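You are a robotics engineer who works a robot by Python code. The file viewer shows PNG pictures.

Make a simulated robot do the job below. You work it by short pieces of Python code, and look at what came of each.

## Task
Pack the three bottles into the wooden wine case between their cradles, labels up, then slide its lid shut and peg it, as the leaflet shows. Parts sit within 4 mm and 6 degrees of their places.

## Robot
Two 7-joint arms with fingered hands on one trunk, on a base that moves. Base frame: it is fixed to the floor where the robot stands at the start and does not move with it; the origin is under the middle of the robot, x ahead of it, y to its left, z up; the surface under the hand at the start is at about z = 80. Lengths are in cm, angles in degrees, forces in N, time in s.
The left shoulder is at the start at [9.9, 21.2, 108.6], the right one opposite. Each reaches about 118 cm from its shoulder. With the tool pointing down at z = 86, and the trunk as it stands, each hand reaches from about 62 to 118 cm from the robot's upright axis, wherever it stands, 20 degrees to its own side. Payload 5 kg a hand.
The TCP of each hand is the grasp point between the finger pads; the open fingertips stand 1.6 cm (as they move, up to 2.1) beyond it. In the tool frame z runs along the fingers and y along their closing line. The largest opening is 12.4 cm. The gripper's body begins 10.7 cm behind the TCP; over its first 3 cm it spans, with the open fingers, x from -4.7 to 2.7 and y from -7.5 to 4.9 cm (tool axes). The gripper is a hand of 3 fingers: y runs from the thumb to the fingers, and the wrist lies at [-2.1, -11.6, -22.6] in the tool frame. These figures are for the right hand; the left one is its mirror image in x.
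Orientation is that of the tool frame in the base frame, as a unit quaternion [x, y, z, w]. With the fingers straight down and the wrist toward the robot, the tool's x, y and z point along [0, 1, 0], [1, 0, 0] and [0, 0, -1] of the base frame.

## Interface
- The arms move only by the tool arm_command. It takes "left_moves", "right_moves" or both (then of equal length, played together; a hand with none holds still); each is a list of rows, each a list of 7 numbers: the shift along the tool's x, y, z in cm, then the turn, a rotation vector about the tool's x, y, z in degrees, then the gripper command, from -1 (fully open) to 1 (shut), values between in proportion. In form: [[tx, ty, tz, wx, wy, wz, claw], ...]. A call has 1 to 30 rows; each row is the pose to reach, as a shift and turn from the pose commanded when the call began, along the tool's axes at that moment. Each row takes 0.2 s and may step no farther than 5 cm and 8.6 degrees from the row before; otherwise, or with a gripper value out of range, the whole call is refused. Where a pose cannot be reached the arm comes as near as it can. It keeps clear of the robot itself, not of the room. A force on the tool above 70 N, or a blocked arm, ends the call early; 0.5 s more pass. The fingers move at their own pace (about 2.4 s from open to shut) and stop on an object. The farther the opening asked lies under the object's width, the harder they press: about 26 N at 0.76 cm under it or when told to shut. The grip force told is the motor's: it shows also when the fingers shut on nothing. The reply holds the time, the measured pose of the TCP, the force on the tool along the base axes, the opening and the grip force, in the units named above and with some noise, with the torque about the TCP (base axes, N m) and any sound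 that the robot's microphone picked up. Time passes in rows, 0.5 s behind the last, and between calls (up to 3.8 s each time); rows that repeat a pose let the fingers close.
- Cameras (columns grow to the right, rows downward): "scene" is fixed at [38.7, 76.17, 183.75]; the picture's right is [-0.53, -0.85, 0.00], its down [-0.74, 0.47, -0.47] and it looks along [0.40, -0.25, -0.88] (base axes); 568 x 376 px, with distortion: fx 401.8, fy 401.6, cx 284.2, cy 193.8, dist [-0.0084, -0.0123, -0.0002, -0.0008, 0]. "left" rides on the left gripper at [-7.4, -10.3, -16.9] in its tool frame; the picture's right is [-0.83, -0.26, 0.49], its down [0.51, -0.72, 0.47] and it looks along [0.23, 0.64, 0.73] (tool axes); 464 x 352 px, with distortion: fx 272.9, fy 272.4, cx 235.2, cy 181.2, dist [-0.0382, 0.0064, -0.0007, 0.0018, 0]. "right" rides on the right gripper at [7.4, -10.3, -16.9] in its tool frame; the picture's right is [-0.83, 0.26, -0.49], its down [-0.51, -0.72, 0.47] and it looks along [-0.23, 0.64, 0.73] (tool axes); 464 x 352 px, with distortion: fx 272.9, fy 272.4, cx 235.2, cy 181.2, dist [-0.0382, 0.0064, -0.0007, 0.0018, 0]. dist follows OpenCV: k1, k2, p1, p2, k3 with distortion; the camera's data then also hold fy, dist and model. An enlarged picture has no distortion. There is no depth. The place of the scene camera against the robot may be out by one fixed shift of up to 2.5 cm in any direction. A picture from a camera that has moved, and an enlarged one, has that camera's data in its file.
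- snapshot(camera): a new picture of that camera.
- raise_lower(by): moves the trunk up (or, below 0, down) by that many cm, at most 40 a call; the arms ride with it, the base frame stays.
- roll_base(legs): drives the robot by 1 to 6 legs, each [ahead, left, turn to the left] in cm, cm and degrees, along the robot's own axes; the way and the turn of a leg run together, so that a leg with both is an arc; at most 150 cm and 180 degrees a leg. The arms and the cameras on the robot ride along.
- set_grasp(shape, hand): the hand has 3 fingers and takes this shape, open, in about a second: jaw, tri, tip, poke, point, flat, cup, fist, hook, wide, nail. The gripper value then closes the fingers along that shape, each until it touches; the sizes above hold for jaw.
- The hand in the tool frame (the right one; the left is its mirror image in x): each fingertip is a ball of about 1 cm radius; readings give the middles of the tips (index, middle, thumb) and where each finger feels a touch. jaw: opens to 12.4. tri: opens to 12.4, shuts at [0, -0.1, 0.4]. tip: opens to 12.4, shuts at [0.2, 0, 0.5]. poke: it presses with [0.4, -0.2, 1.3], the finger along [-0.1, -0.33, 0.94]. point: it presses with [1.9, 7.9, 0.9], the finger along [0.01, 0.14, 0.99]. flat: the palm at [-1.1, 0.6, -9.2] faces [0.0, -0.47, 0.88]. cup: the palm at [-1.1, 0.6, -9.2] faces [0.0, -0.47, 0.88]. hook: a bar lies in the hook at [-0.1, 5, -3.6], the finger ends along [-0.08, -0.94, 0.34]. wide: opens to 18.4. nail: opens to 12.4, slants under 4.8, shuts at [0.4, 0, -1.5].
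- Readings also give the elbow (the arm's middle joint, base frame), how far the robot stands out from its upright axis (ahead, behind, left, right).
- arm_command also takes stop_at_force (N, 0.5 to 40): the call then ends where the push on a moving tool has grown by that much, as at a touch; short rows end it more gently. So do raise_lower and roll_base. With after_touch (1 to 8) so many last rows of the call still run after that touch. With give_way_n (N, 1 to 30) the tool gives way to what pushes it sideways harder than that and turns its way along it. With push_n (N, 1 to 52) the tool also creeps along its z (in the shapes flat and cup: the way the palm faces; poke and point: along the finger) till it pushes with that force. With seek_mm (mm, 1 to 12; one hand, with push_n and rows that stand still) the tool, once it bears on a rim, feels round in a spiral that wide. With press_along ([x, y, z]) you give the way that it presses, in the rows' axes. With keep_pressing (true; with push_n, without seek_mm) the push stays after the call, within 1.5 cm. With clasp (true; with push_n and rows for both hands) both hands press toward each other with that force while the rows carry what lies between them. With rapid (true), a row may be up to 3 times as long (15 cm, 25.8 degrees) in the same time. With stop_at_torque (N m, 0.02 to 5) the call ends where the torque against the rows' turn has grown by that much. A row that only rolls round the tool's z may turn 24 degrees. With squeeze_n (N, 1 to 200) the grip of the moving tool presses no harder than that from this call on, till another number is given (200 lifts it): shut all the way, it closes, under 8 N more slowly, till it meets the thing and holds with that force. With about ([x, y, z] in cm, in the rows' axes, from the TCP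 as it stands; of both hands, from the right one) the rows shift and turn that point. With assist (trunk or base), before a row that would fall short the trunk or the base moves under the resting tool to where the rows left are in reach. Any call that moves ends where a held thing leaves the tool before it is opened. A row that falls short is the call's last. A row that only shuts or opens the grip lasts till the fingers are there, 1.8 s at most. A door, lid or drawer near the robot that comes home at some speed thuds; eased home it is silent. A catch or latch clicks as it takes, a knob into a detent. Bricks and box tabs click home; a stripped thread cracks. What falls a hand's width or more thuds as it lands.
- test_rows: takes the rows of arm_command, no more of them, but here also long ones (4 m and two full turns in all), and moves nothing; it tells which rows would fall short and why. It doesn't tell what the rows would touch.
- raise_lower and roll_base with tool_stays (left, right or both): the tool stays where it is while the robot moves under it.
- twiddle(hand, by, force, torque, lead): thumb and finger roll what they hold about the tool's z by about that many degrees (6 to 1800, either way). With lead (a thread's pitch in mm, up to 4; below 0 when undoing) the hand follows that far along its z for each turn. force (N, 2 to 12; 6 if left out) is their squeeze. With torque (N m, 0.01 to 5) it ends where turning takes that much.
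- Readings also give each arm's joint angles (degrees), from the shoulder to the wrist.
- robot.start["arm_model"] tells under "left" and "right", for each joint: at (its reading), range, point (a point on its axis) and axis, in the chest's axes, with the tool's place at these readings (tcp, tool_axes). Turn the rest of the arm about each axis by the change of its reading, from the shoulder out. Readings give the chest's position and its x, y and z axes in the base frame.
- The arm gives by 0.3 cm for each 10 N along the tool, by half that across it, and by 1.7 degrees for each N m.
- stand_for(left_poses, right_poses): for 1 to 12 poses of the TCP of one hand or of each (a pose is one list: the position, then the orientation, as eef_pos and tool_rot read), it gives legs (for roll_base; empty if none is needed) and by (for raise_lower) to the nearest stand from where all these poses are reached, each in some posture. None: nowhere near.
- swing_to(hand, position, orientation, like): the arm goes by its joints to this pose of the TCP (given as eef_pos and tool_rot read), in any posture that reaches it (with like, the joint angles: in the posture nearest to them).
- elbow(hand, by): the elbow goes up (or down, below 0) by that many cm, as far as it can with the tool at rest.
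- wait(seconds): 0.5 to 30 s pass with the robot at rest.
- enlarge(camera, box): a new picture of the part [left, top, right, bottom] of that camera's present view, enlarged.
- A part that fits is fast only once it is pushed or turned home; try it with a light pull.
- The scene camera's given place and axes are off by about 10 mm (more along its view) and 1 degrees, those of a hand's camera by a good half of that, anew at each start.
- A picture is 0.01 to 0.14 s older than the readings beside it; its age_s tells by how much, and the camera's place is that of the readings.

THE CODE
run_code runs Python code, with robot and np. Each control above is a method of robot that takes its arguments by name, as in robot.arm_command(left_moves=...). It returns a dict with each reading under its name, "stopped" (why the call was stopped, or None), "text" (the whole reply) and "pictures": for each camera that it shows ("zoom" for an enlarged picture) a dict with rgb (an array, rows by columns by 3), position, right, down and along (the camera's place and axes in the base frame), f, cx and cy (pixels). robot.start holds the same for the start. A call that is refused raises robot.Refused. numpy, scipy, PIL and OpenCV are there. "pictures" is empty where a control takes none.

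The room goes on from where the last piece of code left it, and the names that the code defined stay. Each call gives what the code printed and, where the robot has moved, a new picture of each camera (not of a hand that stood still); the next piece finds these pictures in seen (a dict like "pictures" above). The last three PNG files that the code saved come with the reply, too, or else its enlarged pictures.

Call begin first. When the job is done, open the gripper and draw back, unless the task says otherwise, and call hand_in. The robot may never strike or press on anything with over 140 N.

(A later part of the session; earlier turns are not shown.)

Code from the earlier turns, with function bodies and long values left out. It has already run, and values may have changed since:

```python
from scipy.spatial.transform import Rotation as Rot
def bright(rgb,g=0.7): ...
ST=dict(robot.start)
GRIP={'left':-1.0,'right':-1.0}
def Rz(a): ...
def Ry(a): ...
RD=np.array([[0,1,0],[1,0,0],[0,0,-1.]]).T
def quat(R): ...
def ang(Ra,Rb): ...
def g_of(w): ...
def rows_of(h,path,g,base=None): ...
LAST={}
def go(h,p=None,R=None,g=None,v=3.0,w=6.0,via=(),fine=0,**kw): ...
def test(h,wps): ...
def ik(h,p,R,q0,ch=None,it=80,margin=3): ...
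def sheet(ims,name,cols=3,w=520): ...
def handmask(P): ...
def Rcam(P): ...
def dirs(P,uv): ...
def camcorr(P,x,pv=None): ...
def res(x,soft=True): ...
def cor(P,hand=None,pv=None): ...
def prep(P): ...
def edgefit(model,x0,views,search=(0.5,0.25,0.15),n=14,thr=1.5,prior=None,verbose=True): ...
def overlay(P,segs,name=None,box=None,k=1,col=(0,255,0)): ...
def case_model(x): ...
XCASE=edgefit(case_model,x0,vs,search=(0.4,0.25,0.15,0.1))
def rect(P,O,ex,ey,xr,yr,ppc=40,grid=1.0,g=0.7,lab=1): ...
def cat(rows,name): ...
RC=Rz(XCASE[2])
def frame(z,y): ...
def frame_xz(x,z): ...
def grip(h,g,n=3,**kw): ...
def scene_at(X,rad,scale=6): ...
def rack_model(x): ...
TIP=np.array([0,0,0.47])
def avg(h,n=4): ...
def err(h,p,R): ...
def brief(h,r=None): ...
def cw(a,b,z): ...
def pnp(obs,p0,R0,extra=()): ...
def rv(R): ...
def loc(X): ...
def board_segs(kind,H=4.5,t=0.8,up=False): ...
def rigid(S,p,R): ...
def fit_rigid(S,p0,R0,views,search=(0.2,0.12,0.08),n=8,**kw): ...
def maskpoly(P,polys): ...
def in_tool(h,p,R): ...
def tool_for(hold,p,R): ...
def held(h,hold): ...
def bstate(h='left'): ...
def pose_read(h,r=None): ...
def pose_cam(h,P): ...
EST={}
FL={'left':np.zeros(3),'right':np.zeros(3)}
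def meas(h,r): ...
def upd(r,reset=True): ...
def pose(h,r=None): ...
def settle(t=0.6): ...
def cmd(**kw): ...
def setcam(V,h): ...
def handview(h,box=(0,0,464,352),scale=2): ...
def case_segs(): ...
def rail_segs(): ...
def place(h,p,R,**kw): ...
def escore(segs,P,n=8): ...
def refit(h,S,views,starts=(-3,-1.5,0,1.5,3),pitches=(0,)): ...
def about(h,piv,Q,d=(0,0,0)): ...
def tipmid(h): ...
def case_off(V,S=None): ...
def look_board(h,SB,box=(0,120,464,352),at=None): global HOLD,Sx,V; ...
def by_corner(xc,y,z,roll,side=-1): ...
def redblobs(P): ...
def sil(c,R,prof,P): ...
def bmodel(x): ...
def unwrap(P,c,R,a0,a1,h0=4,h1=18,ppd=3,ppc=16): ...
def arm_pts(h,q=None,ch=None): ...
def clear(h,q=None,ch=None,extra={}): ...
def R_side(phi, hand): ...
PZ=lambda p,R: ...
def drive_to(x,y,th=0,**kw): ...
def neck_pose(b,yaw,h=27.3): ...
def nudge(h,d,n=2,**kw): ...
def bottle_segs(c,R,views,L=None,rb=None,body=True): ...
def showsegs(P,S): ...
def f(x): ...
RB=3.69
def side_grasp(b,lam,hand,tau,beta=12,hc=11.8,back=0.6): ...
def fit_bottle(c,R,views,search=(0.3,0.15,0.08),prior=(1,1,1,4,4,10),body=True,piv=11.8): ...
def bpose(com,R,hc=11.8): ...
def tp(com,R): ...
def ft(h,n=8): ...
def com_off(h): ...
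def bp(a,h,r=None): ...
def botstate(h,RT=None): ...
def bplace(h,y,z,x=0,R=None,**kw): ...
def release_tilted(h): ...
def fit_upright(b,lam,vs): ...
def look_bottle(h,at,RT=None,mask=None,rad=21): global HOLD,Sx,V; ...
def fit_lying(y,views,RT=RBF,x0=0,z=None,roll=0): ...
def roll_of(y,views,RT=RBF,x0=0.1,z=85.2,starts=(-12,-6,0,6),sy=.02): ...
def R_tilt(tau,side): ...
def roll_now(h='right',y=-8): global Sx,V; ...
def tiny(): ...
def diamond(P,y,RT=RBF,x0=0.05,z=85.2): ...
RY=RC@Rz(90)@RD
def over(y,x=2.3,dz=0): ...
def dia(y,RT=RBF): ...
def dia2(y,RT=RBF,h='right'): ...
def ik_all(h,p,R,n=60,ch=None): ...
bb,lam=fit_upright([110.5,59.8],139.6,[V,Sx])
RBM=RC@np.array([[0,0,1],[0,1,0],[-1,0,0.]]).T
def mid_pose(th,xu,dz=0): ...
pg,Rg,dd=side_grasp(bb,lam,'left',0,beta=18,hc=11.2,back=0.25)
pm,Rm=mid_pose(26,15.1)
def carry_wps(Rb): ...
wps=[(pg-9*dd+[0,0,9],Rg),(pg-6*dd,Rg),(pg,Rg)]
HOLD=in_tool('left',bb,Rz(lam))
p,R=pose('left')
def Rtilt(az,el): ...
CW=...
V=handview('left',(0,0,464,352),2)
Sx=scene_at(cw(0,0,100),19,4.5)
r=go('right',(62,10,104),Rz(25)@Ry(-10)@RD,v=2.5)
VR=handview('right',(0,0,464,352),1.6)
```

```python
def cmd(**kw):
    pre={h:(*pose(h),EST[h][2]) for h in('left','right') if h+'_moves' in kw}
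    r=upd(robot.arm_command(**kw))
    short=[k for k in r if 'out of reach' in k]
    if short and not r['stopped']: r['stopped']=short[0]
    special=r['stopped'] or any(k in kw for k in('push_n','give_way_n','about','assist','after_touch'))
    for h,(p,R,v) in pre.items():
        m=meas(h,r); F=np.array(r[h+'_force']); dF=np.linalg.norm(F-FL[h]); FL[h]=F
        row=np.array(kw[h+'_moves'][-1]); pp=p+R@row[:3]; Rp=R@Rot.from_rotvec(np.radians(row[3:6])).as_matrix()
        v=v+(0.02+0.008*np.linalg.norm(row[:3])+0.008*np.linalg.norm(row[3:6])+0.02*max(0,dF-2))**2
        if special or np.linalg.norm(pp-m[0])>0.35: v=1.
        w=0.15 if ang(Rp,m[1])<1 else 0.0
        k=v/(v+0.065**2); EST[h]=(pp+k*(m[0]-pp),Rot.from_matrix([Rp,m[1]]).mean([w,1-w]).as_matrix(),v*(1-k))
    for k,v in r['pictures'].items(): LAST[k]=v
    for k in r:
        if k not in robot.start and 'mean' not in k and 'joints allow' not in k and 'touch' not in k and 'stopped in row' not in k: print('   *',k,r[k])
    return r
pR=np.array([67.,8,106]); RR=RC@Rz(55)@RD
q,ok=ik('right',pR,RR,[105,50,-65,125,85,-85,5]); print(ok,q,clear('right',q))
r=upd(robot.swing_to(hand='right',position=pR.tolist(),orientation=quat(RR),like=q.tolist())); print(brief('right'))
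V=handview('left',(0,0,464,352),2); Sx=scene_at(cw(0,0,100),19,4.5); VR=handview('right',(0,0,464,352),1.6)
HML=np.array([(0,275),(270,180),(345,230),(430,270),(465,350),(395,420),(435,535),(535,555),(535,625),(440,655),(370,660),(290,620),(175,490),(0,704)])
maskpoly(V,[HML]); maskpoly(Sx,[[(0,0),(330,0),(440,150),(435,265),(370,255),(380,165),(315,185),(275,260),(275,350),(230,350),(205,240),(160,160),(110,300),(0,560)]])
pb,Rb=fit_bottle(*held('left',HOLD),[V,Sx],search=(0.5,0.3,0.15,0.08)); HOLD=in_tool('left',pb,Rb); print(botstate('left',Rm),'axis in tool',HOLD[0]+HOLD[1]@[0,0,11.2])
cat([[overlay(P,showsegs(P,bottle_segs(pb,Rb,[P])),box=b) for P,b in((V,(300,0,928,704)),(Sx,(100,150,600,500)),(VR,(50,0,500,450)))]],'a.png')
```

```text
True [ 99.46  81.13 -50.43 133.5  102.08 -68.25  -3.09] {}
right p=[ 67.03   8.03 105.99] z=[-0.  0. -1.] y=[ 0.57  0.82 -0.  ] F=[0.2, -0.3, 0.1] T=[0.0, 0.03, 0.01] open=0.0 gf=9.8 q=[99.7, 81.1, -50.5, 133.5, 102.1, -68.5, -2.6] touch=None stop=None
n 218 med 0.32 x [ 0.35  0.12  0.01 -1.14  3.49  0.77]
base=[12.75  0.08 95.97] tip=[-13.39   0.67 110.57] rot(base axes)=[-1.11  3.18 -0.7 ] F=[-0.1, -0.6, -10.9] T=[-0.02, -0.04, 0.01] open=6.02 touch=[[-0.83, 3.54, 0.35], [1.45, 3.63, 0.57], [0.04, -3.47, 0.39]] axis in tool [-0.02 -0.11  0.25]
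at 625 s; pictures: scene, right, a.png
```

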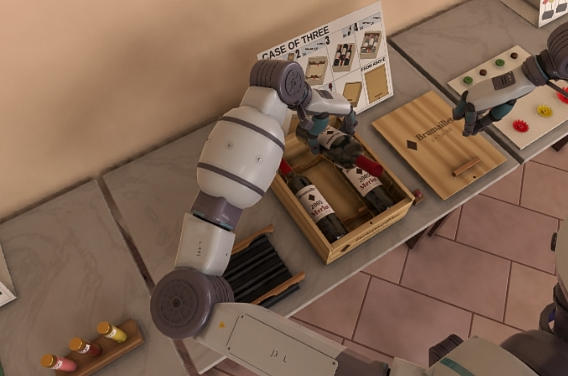

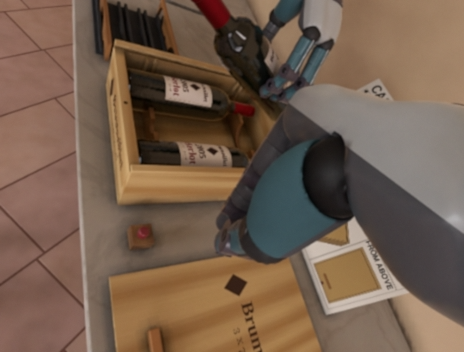

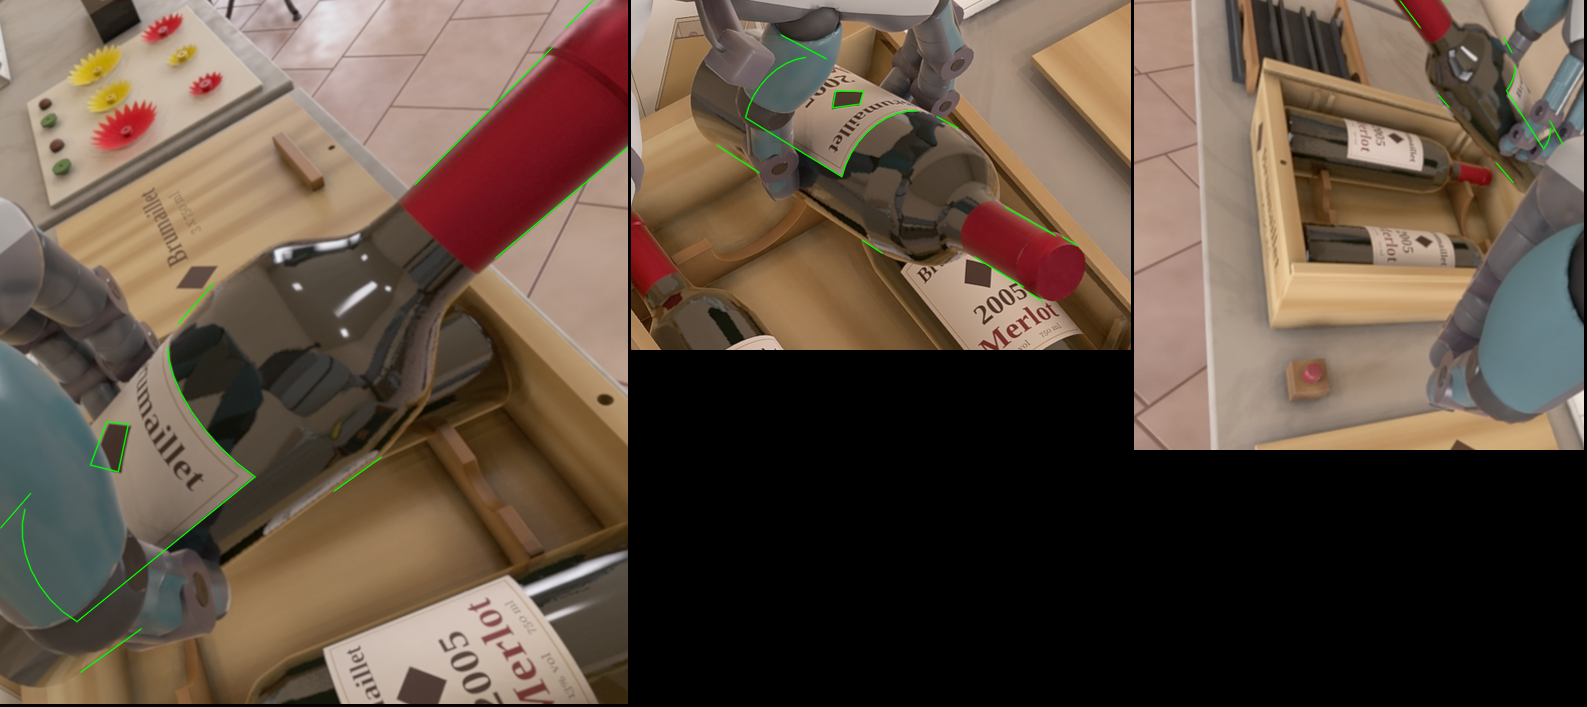

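```python
pm,Rm=mid_pose(27,15.15); print(loc(pm))
def mplace(p,R,**kw):
    r=go('left',*tool_for(HOLD,p,R),**kw); print(botstate('left',R)); return r
r=mplace(pm+[-0.2,0,5],Rm,v=0.6,w=1,stop_at_force=4); assert not r['stopped']
def look_mid():
    global V,Sx,VR,HOLD
    V=handview('left',(0,0,464,352),2); Sx=scene_at(cw(0,0,94),19,4.5); VR=handview('right',(30,0,330,230),2.5)
    maskpoly(V,[HML]); VR['mask']=False; dx=case_off(VR); VR['position']=VR['position']-dx
    pb,Rb=fit_bottle(*held('left',HOLD),[V,Sx,VR],search=(0.35,0.2,0.1)); HOLD=in_tool('left',pb,Rb); print(botstate('left',Rm),'axis in tool',HOLD[0]+HOLD[1]@[0,0,11.2])
    cat([[overlay(P,showsegs(P,bottle_segs(pb,Rb,[P])),box=b) for P,b in((V,(300,0,928,704)),(Sx,(80,100,620,600)),(VR,(150,0,700,500)))]],'a.png')
look_mid()
```

```text
[13.47 -0.   84.27]
base=[13.37 -0.13 89.2 ] tip=[-13.28  -0.1  102.87] rot(base axes)=[ 0.01  0.16 -0.08] F=[-0.2, -0.2, -11.9] T=[-0.02, 0.04, -0.02] open=6.02 touch=[[-0.79, 3.58, 0.4], [1.5, 3.53, 0.64], [0.03, -3.51, 0.43]]
n 200 med 0.26 x [-0.09 -0.06 -0.  ]
n 364 med 0.54 x [-0.12 -0.04 -0.16  0.5  -0.25  0.46]
base=[13.48 -0.07 89.07] tip=[-13.22  -0.3  102.62] rot(base axes)=[-0.17 -0.1   0.58] F=[-0.2, -0.2, -11.9] T=[-0.02, 0.04, -0.02] open=6.02 touch=[[-0.79, 3.58, 0.4], [1.5, 3.53, 0.64], [0.03, -3.51, 0.43]] axis in tool [ 0.09 -0.07  0.42]
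at 635 s; pictures: scene, left, a.png
```

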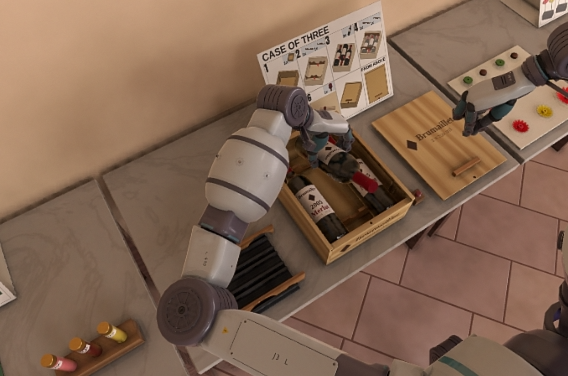

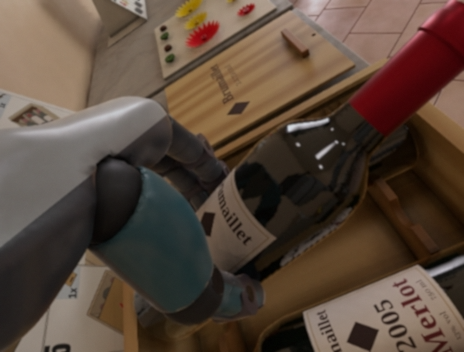

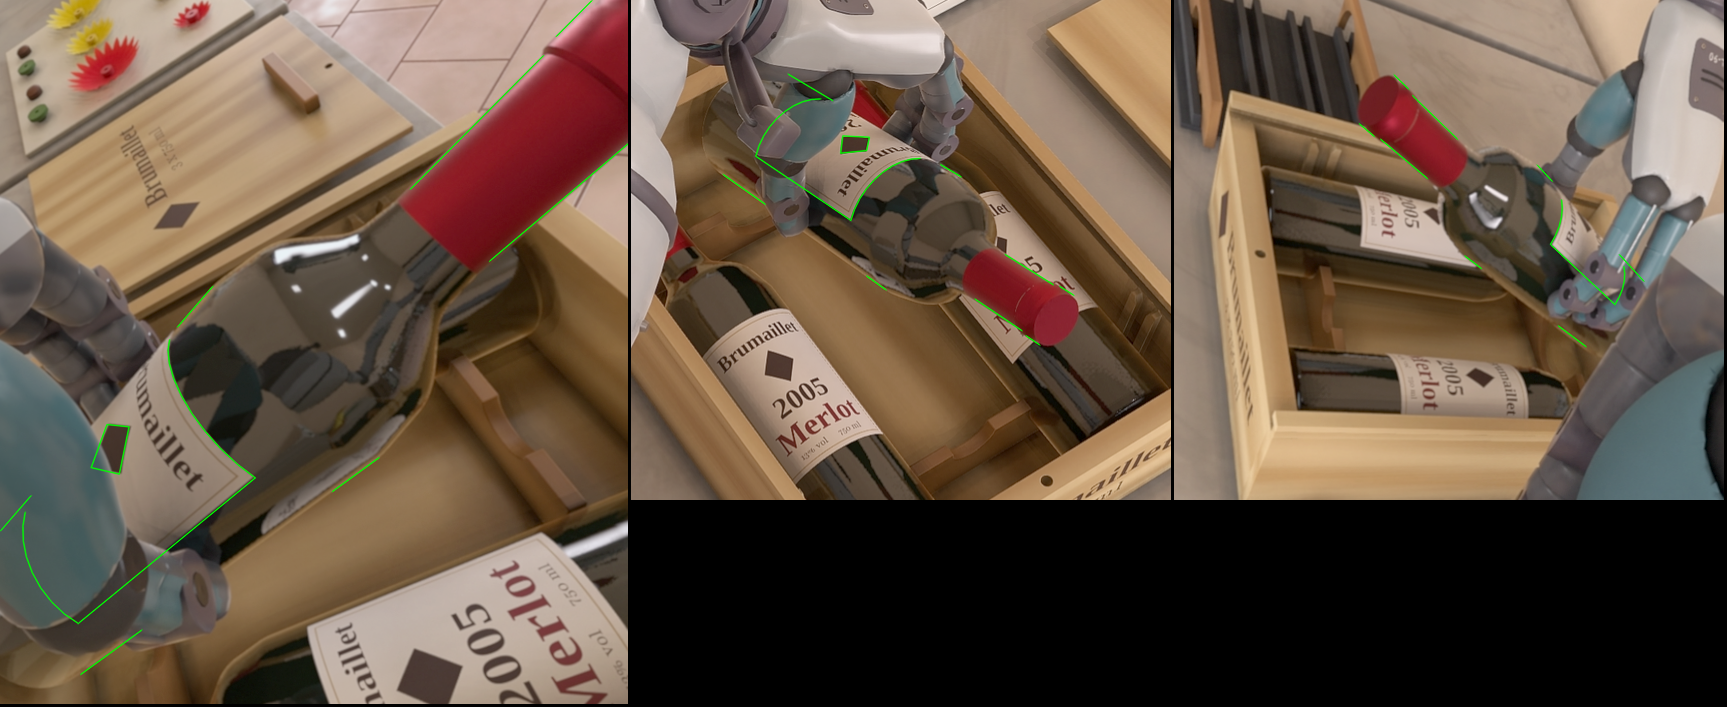

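```python
r=mplace(pm+[-0.05,0,1.2],Rm,v=0.4,w=1,stop_at_force=3); assert not r['stopped']
r=mplace(pm+[0,0,0.0],Rm,v=0.15,w=1,stop_at_force=3)
F,T=ft('left',3); print(F,T)
look_mid()
```

```text
base=[13.37  0.13 85.57] tip=[-13.38   0.04  99.04] rot(base axes)=[ 0.19 -0.27  0.1 ] F=[-0.5, 0.4, -12.0] T=[-0.04, 0.02, 0.01] open=6.02 touch=[[-0.71, 3.58, 0.41], [1.49, 3.62, 0.54], [-0.03, -3.5, 0.41]]
base=[13.47 -0.01 84.36] tip=[-13.22   0.01  97.95] rot(base axes)=[-0.19 -0.02  0.06] F=[0.9, 0.6, -13.0] T=[0.01, -0.05, 0.0] open=6.02 touch=[[-0.82, 3.55, 0.41], [1.55, 3.64, 0.6], [-0.06, -3.43, 0.43]]
[  0.22  -0.08 -11.74] [ 0.   -0.05  0.01]
n 226 med 0.26 x [-0.09 -0.05 -0.03]
n 389 med 0.69 x [ 0.08  0.02 -0.01 -0.16 -0.69 -0.54]
base=[13.58 -0.02 84.55] tip=[-13.27   0.09  97.82] rot(base axes)=[ 0.22 -0.71 -0.33] F=[0.03, 0.08, -12.02] T=[0.01, -0.03, 0.03] open=6.01 touch=[[-0.8, 3.61, 0.32], [1.48, 3.67, 0.59], [0.06, -3.54, 0.4]] axis in tool [ 0.13 -0.1   0.34]
at 650 s; pictures: scene, left, a.png
```

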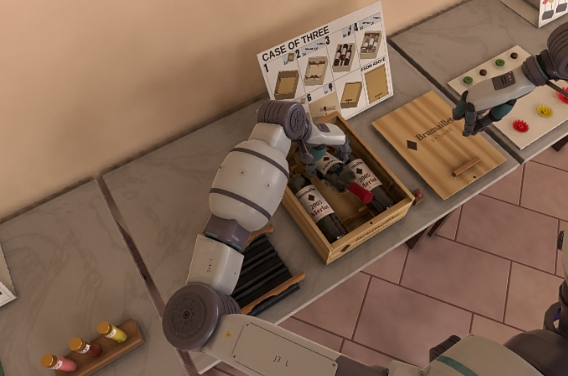

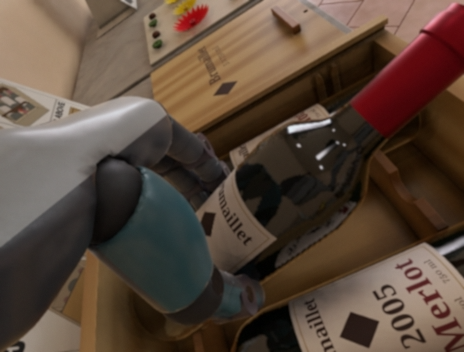

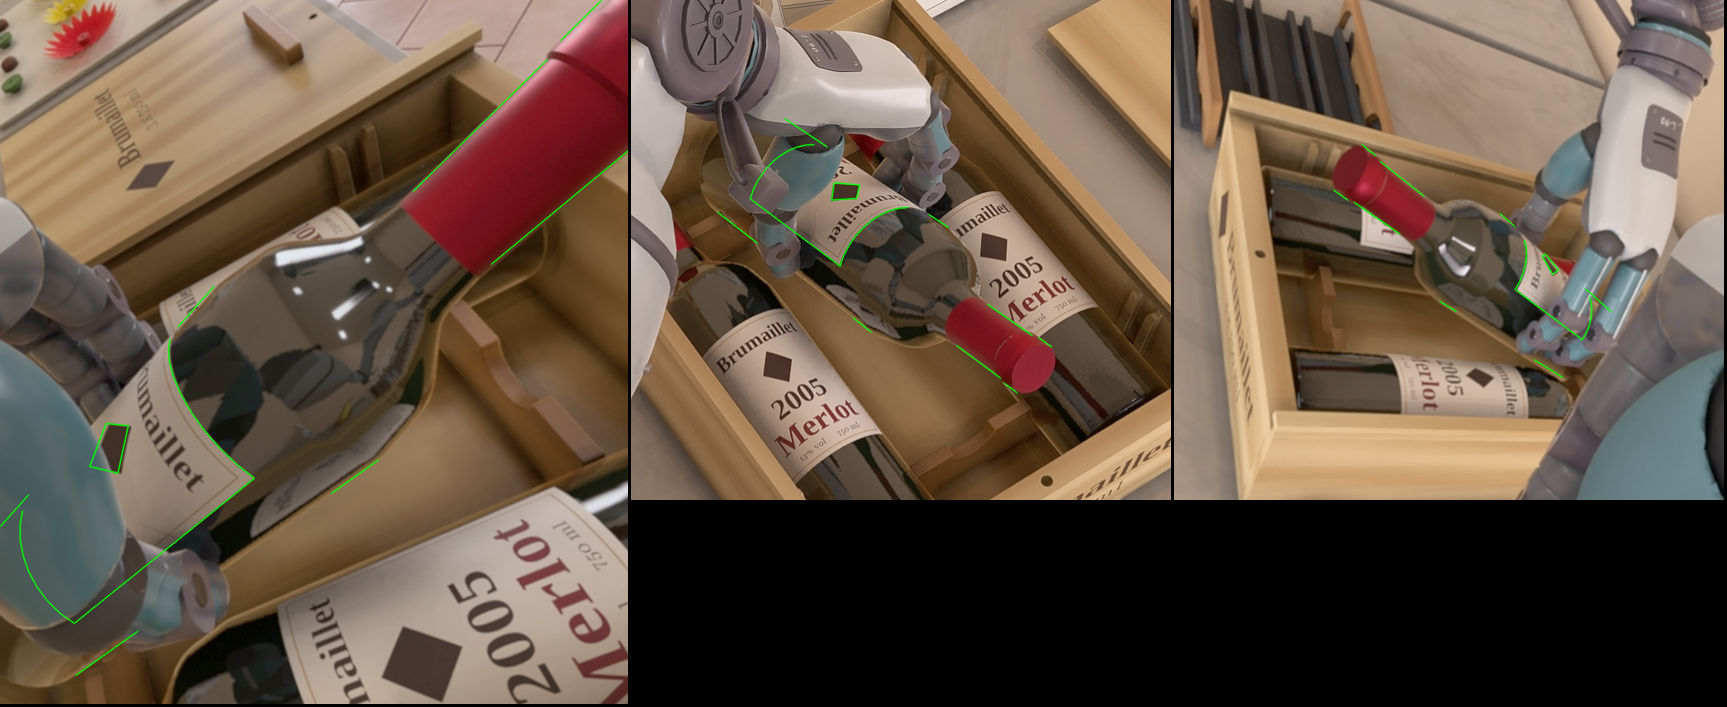

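```python
HOLDL=HOLD
pb,Rb=held('left',HOLD); HN=27.5
nk=pb+Rb@[0.35,0,HN]; pgR=nk-RY@np.array([0.1,0,0.47]); print(loc(nk))
pf=cw(15.03-HN,0,85.2+0.35)-RY@np.array([0.1,0,0.47])
print(test('right',[(pgR+[0,-10,8],RY),(pgR+[0,0,7],RY),(pgR,RY),(pf,RY)]))
pl0=pose('left')[0]
r=go('right',pgR+[0,0,6.5],RY,g=g_of(4.8),via=[(pgR+[-1,-12,9],RY)],v=2.0,squeeze_n=200); print(brief('right'),clear('right'),ST['right_elbow'])
print('left moved',pose('left')[0]-pl0,ST['left_force'],ST['chest position'])
VR=handview('right',(0,60,360,352),2); Sx=scene_at(cw(-6,0,98),14,5)
cat([[overlay(P,showsegs(P,bottle_segs(pb,Rb,[P]))) for P in(VR,Sx)]],'a.png')
```

```text
[-10.92   0.07  97.05]
every row is in reach
right fingertips at the last pose, as now bent (base frame): [[68.1, 35.7, 85.5], [69.8, 34.7, 91.7], [68.6, 34.1, 85.6]]
right p=[ 69.95  35.34 104.02] z=[ 0. -0. -1.] y=[-0.01  1.   -0.  ] F=[0.1, 0.3, -0.2] T=[0.01, -0.02, 0.01] open=4.74 gf=0.0 q=[101.6, 38.3, -57.1, 122.3, 94.9, -79.1, -10.6] touch=None stop=None {} [61.07, -14.73, 107.64]
left moved [-0.01 -0.03  0.12] [-0.1, -0.4, -11.9] [21.62, 33.72, 120.03]
at 658 s; pictures: scene, right, a.png
```

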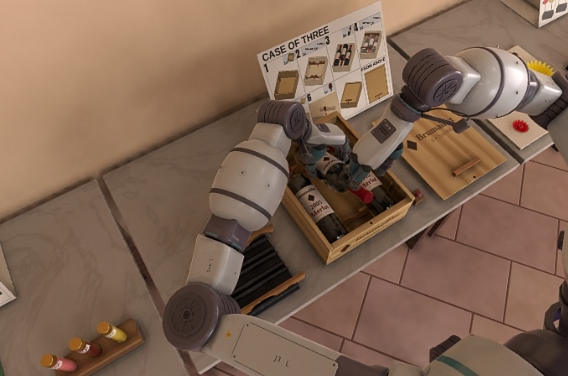

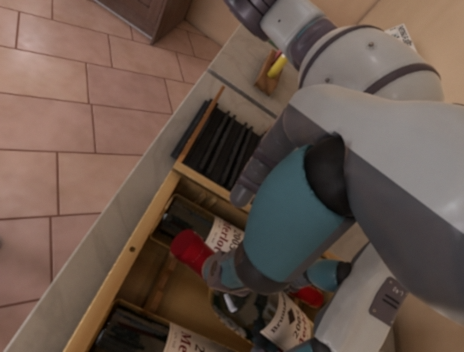

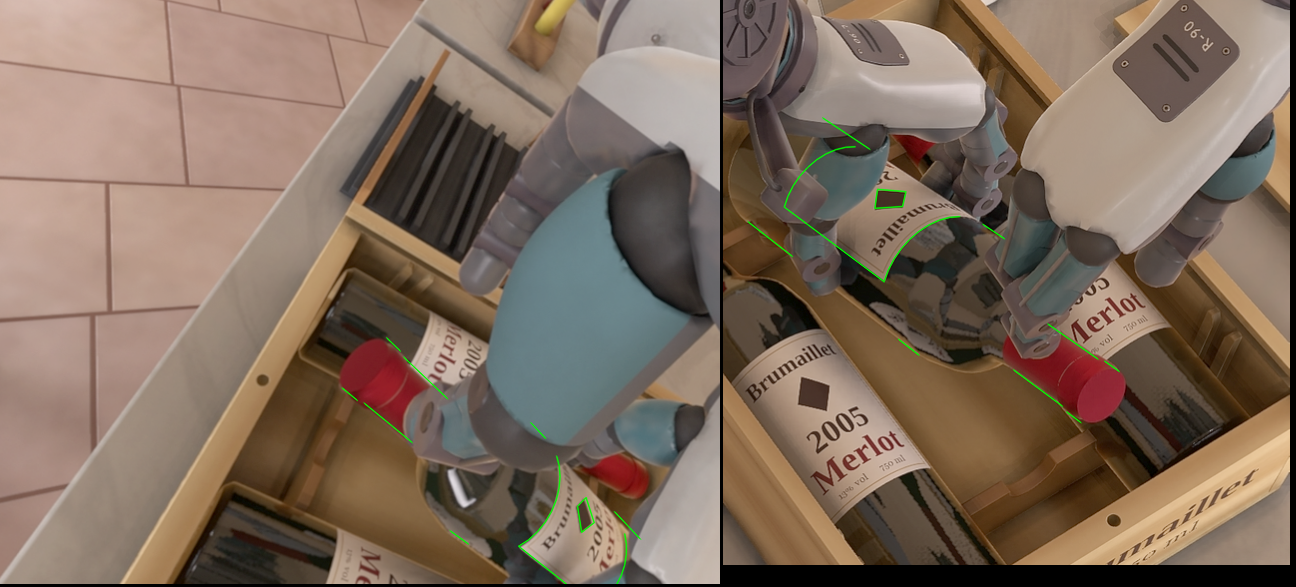

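```python
pgR=pgR+[0,-0.03,0.05]
r=go('right',pgR,RY,v=0.7,stop_at_force=3); print(err('right',pgR,RY)); assert not r['stopped']
r=grip('right',g_of(3.2),2)
r=grip('right',1.0,5,squeeze_n=20); print(brief('right'),ST['right_fingertips']); print(brief('left'))
VR=handview('right',(100,120,360,352),2.5); Sx=scene_at(cw(-8,0,96),10,6)
cat([[overlay(P,showsegs(P,bottle_segs(pb,Rb,[P]))) for P in(VR,Sx)]],'a.png')
```

```text
dp=[ 0.06  0.08 -0.01] dr=[ 0.23 -0.17  0.13]
right p=[70.26 35.42 97.56] z=[ 0.  0. -1.] y=[-0.01  1.    0.  ] F=[0.29, -0.24, 0.07] T=[-0.05, -0.01, -0.02] open=1.91 gf=20.0 q=[95.9, 39.5, -59.3, 122.8, 89.6, -75.6, -13.7] touch=[[0.33, 1.4, 0.72], None, [0.17, -1.46, 0.64]] stop=None [[0.21, 2.02, 0.45], [-1.19, -0.49, -6.99], [-0.01, -2.19, 0.4]]
left p=[84.44 35.31 89.96] z=[-0.1   0.02 -0.99] y=[ 0.01 -1.   -0.02] F=[-0.27, 0.32, -12.0] T=[0.02, -0.01, -0.04] open=6.01 gf=26.3 q=[98.1, 36.2, -66.5, 97.3, 97.1, -74.0, -32.8] touch=[[-0.73, 3.62, 0.42], [1.53, 3.63, 0.62], [0.06, -3.52, 0.43]] stop=None
at 665 s; pictures: scene, right, a.png
```

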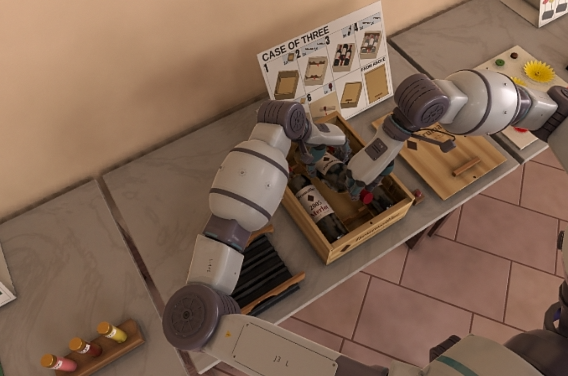

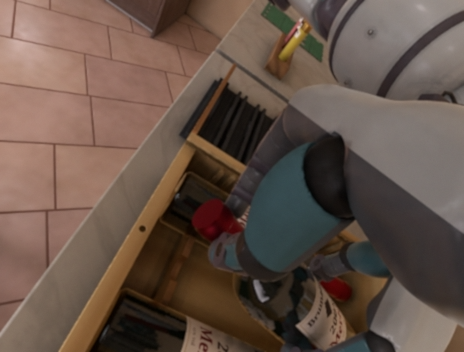

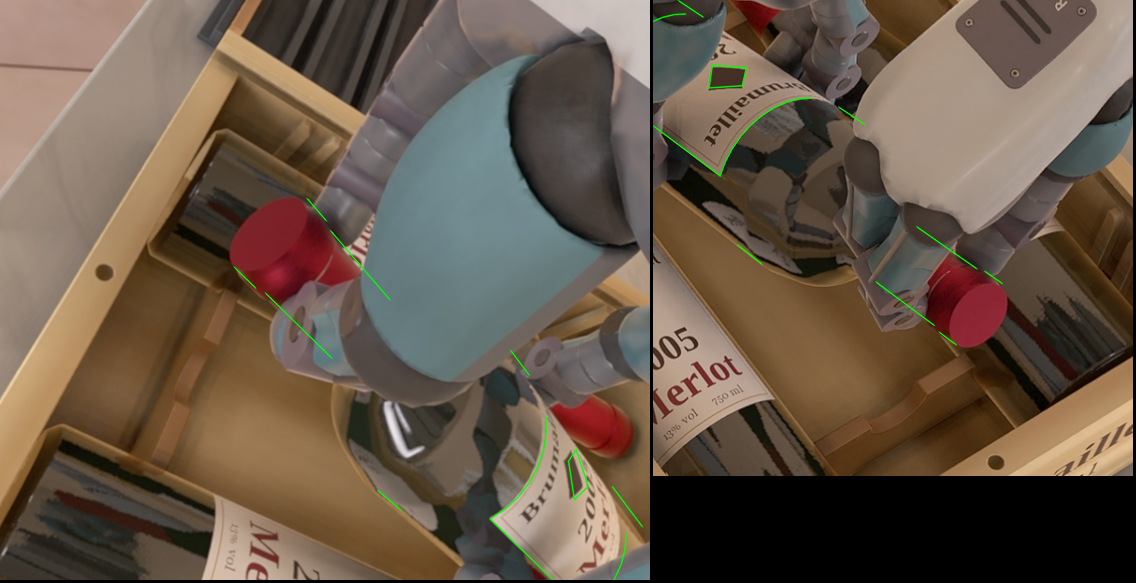

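```python
r=grip('right',g_of(3.6),3)
r=nudge('right',[-0.1,0,-0.25])
r=grip('right',1.0,6,squeeze_n=22); print(brief('right'),ST['right_fingertips'])
for i in range(3):
    r=nudge('left',[0,0,-0.12]); print('L',r['left_mean force'],r['left_ft_torque'],'R',r['right_force'],r.get('left_touch'))
    if r['left_mean force'][2]>-7: break
tiny()
```

```text
right p=[70.25 35.32 97.36] z=[ 0.    0.01 -1.  ] y=[-0.01  1.    0.01] F=[0.26, 0.09, 0.05] T=[-0.01, 0.03, -0.02] open=2.33 gf=21.6 q=[95.6, 39.7, -59.3, 122.9, 89.5, -75.4, -13.9] touch=[[0.15, 1.37, 0.55], None, [0.02, -1.38, 0.44]] stop=None [[0.25, 2.02, 0.53], [-1.22, -0.25, -7.15], [0.01, -2.17, 0.31]]
L [-0.57, 0.94, -6.71] [0.0, -0.03, 0.01] R [1.1, -0.2, 0.6] [[-0.81, 3.54, 0.4], [1.47, 3.62, 0.59], [0.06, -3.51, 0.46]]
at 671 s; pictures: scene, right, a.png
```

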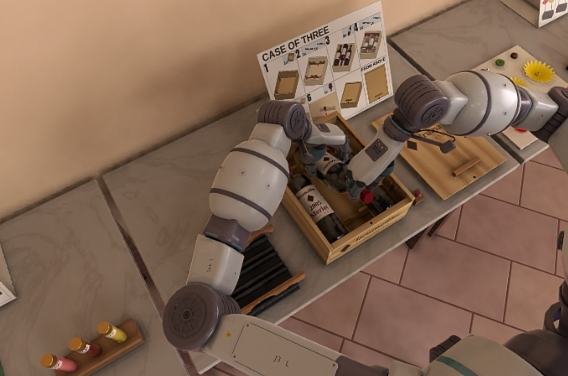

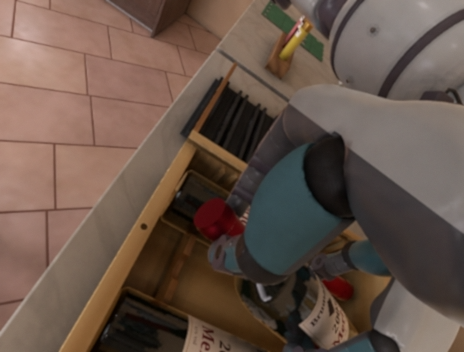

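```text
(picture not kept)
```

```python
r=nudge('left',[0,0,-0.1]); print('L',r['left_mean force'],'R',r['right_force'])
r=grip('left',g_of(7.1),4); print(brief('left'),r['right_force'],r['right_opening'])
p,R=pose('left'); z=R[:,2]
path=[(p-z*k,R) for k in(0,0.15,0.4,0.8,1.3,1.8,1.8)]; gs=[g_of(w) for w in(7.7,7.7,7.7,8.3,8.3,8.3,8.3)]
r=cmd(left_moves=rows_of('left',path,gs)); GRIP['left']=gs[-1]; print(brief('left'),r['right_force'],r['right_opening'])
p,R=pose('left')
r=go('left',p+[3,3,12],R,via=[(p+[0.8,0,5],R)],v=1.0,stop_at_force=4); assert not r['stopped']
r=settle(0.6); print(brief('right'))
V=handview('left',(100,0,464,352),2); Sx=scene_at(cw(0,0,92),18,4.5); tiny()
cat([[overlay(P,showsegs(P,bottle_segs(pb,Rb,[P]))) for P in(V,Sx)]],'a.png')
```

```text
L [-1.8, 0.26, -5.41] R [1.6, 0.2, -1.1]
left p=[84.57 35.32 89.84] z=[-0.1   0.02 -0.99] y=[ 0.01 -1.   -0.02] F=[-0.3, -0.11, -1.33] T=[-0.04, -0.01, 0.0] open=7.22 gf=0.1 q=[98.0, 36.0, -66.4, 97.0, 97.0, -74.1, -33.0] touch=None stop=None [0.8, -0.2, 0.1] 2.28
left p=[84.63 35.2  91.29] z=[-0.1   0.02 -0.99] y=[ 0.01 -1.   -0.02] F=[0.5, -0.2, 0.7] T=[0.0, 0.02, -0.04] open=8.27 gf=0.0 q=[98.8, 35.8, -65.8, 97.0, 97.5, -75.0, -32.3] touch=None stop=None [0.9, 0.0, 0.7] 2.28
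right p=[70.34 35.28 97.22] z=[ 0.  0. -1.] y=[-0.01  1.    0.  ] F=[1.45, 0.13, 0.12] T=[-0.02, 0.01, 0.0] open=2.27 gf=22.3 q=[95.5, 39.7, -59.4, 122.9, 89.4, -75.4, -14.0] touch=[[0.25, 1.25, 0.65], None, [0.11, -1.33, 0.45]] stop=None
at 684 s; pictures: scene, left, a.png
```

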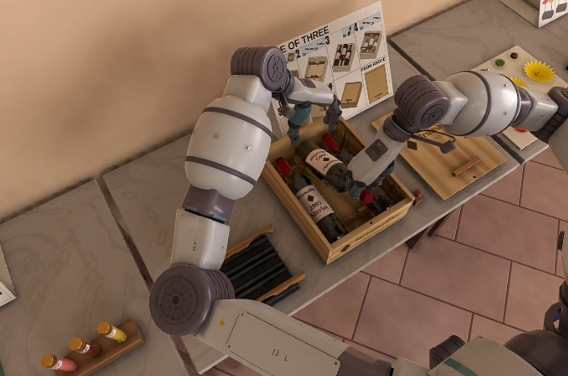

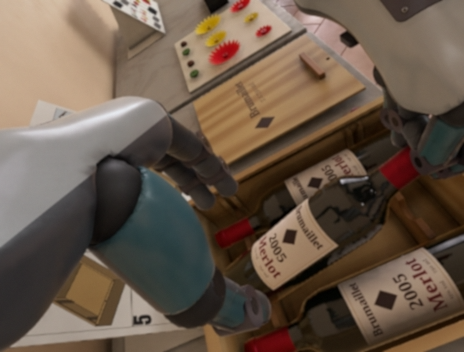

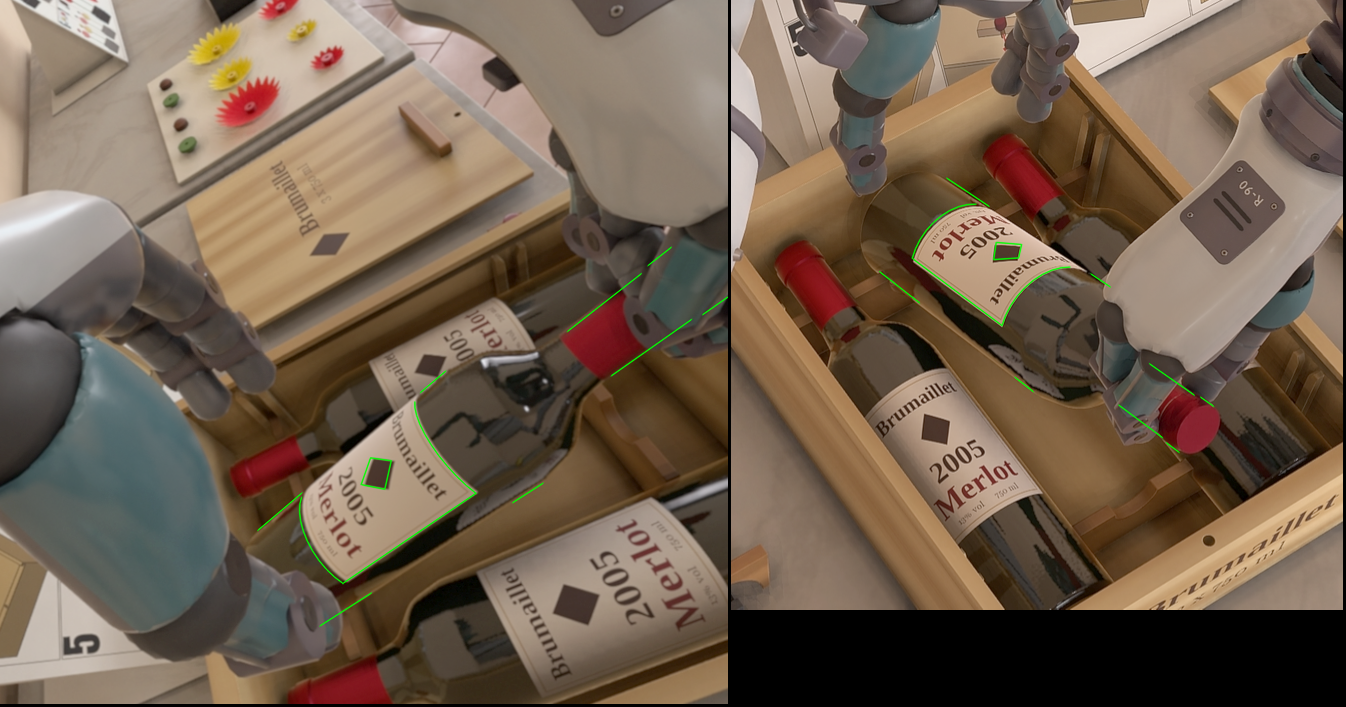

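```python
pb,Rb=fit_bottle(pb,Rb,[V,Sx],search=(0.25,0.12,0.08),body=False); print('base',loc(pb),'tip',loc(pb+Rb@[0,0,29.95]),rv(Rb@RBM.T))
print(ft('right',3))
for d in([-0.1,0,-0.2],[-0.1,0,-0.2]):
    r=nudge('right',d); print(r['right_mean force'],r['right_ft_torque'],loc(pose('right')[0]),r.get('right_touch'))
Sx=scene_at(cw(11,0,86),9,6); V=handview('left',(180,200,330,352),4)
cat([[bright(V['rgb'],0.55),bright(Sx['rgb'],0.55)]],'a.png')
```

```text
n 354 med 0.29 x [-0.02 -0.    0.21 -0.33  0.97  1.64]
base [13.29 -0.09 84.45] tip [-13.33   0.19  98.17] [-1.63 27.25 -0.22]
(array([1.47, 0.11, 0.18]), array([ 0.01, -0.03, -0.02]))
[1.87, -0.34, -0.29] [-0.04, -0.07, -0.02] [-10.82   0.06  96.99] [[0.24, 1.35, 0.58], None, [0.07, -1.42, 0.41]]
[2.05, -0.51, -0.44] [0.01, -0.05, -0.05] [-10.97   0.06  96.83] [[0.25, 1.3, 0.56], None, [0.12, -1.49, 0.43]]
at 687 s; pictures: scene, right, a.png
```

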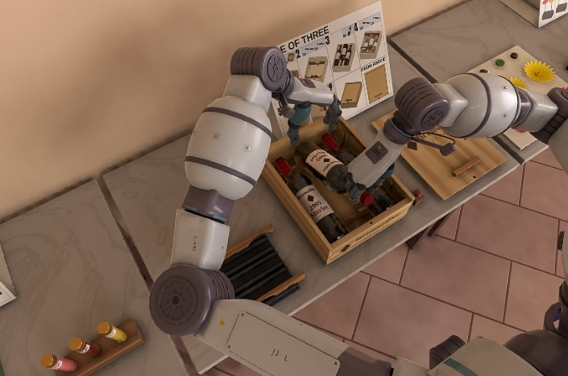

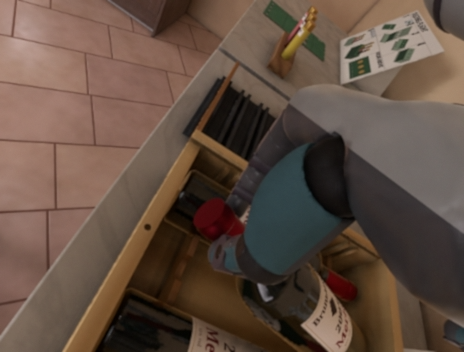

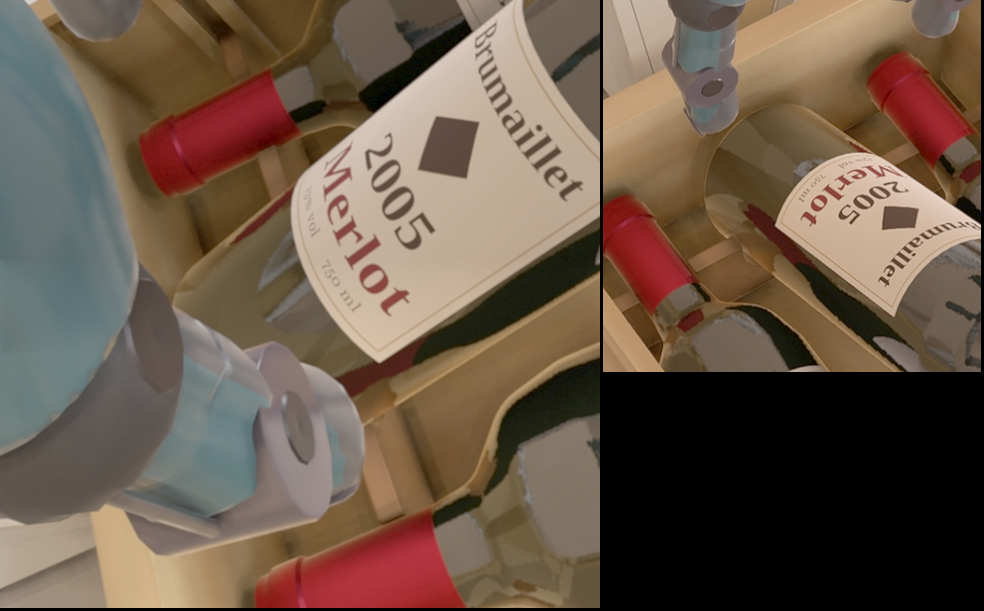

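```python
def track(pb,Rb,show=True):
    global V,Sx
    V=handview('left',(200,100,464,352),2.5); Sx=scene_at(cw(2,0,90),15,5)
    maskpoly(V,[[(0,0),(100,120),(90,230),(40,260),(70,400),(185,490),(185,560),(0,600)]])
    pb,Rb=fit_bottle(pb,Rb,[V,Sx],search=(0.35,0.2,0.1),body=False); th=np.degrees(np.arcsin(Rb[2,2]))
    print('theta',th.round(2),'base',loc(pb),'upper edge',loc(pb+Rb@[RB,0,0]),'lower edge',loc(pb-Rb@[RB,0,0]),'tip low',loc(pb+Rb@[-1.5,0,29.95]),'roll',rv((RC@Ry(th)@RC.T@RBM).T@Rb)[2].round(1))
    if show: cat([[overlay(P,showsegs(P,bottle_segs(pb,Rb,[P],body=False))) for P in(V,Sx)]],'a.png')
    return pb,Rb
pb,Rb=track(pb,Ry(-0.8)@Rb,False)
NKB=Rb.T@(tipmid('right')-pb); print('pinch on bottle',NKB)
def neck_at(th,xu,dz=0.1): p,R=mid_pose(th,xu,dz); return p+R@[NKB[0],0,NKB[2]]-RY@TIP
print(loc(pose('right')[0]),[loc(neck_at(t,15.1)) for t in(26.5,23,18,13,6,0)])
r=go('right',neck_at(23,15.1),RY,v=0.2,stop_at_force=5); r=settle(0.6); print(brief('right'))
p,R=mid_pose(23,15.1,0.1); pb,Rb=track(p,R)
```

```text
n 369 med 0.25 x [-0.1  -0.02 -0.04 -0.07 -0.36  0.14]
theta 26.1 base [13.32 -0.12 84.4 ] upper edge [14.94 -0.03 87.71] lower edge [11.69 -0.22 81.09] tip low [-14.24   0.15  96.23] roll 1.5
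pinch on bottle [ 0.05 -0.11 27.07]
[-10.97   0.06  96.83] [array([-10.75,  -0.  ,  96.99]), array([-11.24,   0.  ,  95.48]), array([-11.77,  -0.  ,  93.4 ]), array([-12.09,   0.  ,  91.24]), array([-12.2 ,  -0.  ,  88.26]), array([-11.97,   0.  ,  85.82])]
right p=[69.83 35.23 95.61] z=[ 0. -0. -1.] y=[-0.01  1.   -0.  ] F=[0.07, 0.15, 0.25] T=[0.0, -0.05, 0.03] open=2.27 gf=22.2 q=[94.3, 39.9, -60.1, 123.4, 88.0, -74.9, -14.1] touch=[[0.16, 1.36, 0.63], None, [0.09, -1.41, 0.43]] stop=None
n 375 med 0.28 x [ 0.05 -0.05  0.   -0.28  0.7   1.6 ]
theta 23.69 base [13.62 -0.11 84.31] upper edge [15.1  -0.01 87.69] lower edge [12.14 -0.21 80.93] tip low [-14.41  -0.    94.97] roll 1.6
at 690 s; pictures: scene, right, a.png
```

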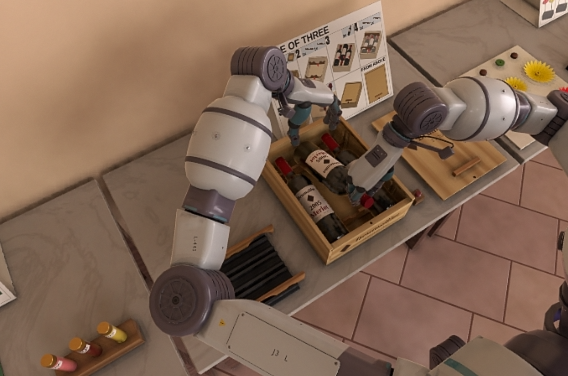

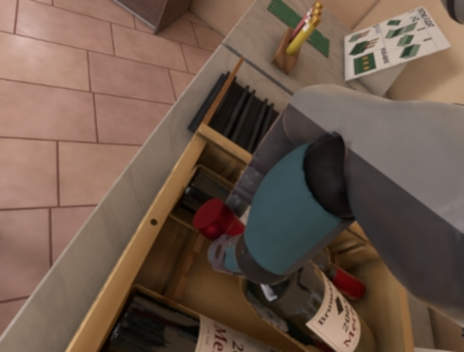

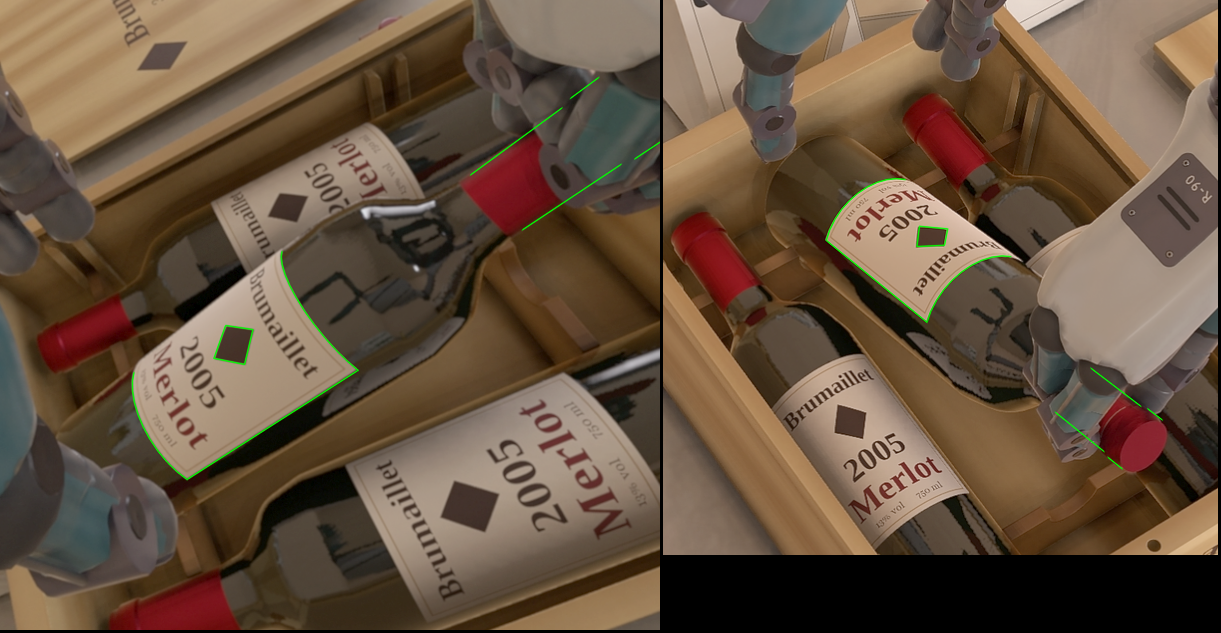

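```python
for th,xu in((18,15.2),(14,15.25)):
    r=go('right',neck_at(th,xu),RY,v=0.25,stop_at_force=6); r=settle(0.5); print(r['right_mean force'],r['right_ft_torque'],r['right_opening'])
    pb,Rb=track(*mid_pose(th+0.5,xu,0.1)); print('pinch on bottle',Rb.T@(tipmid('right')-pb))
```

```text
[-0.9, 0.13, 0.21] [-0.05, -0.12, 0.01] 2.27
n 385 med 0.37 x [-0.16 -0.09  0.04 -0.52  0.16  1.63]
theta 18.66 base [13.93 -0.2  84.34] upper edge [15.11 -0.09 87.83] lower edge [12.75 -0.3  80.84] tip low [-14.92   0.03  92.5 ] roll 1.6
pinch on bottle [-0.08 -0.06 27.04]
[-1.3, 0.07, 0.28] [0.0, -0.12, 0.01] 2.27
n 379 med 0.31 x [-0.13 -0.06 -0.03 -1.03  0.38  1.4 ]
theta 14.87 base [14.3  -0.27 84.39] upper edge [15.25 -0.18 87.95] lower edge [13.35 -0.36 80.82] tip low [-15.03   0.23  90.62] roll 1.4
pinch on bottle [-0.14 -0.17 27.08]
at 696 s; pictures: scene, right, a.png
```

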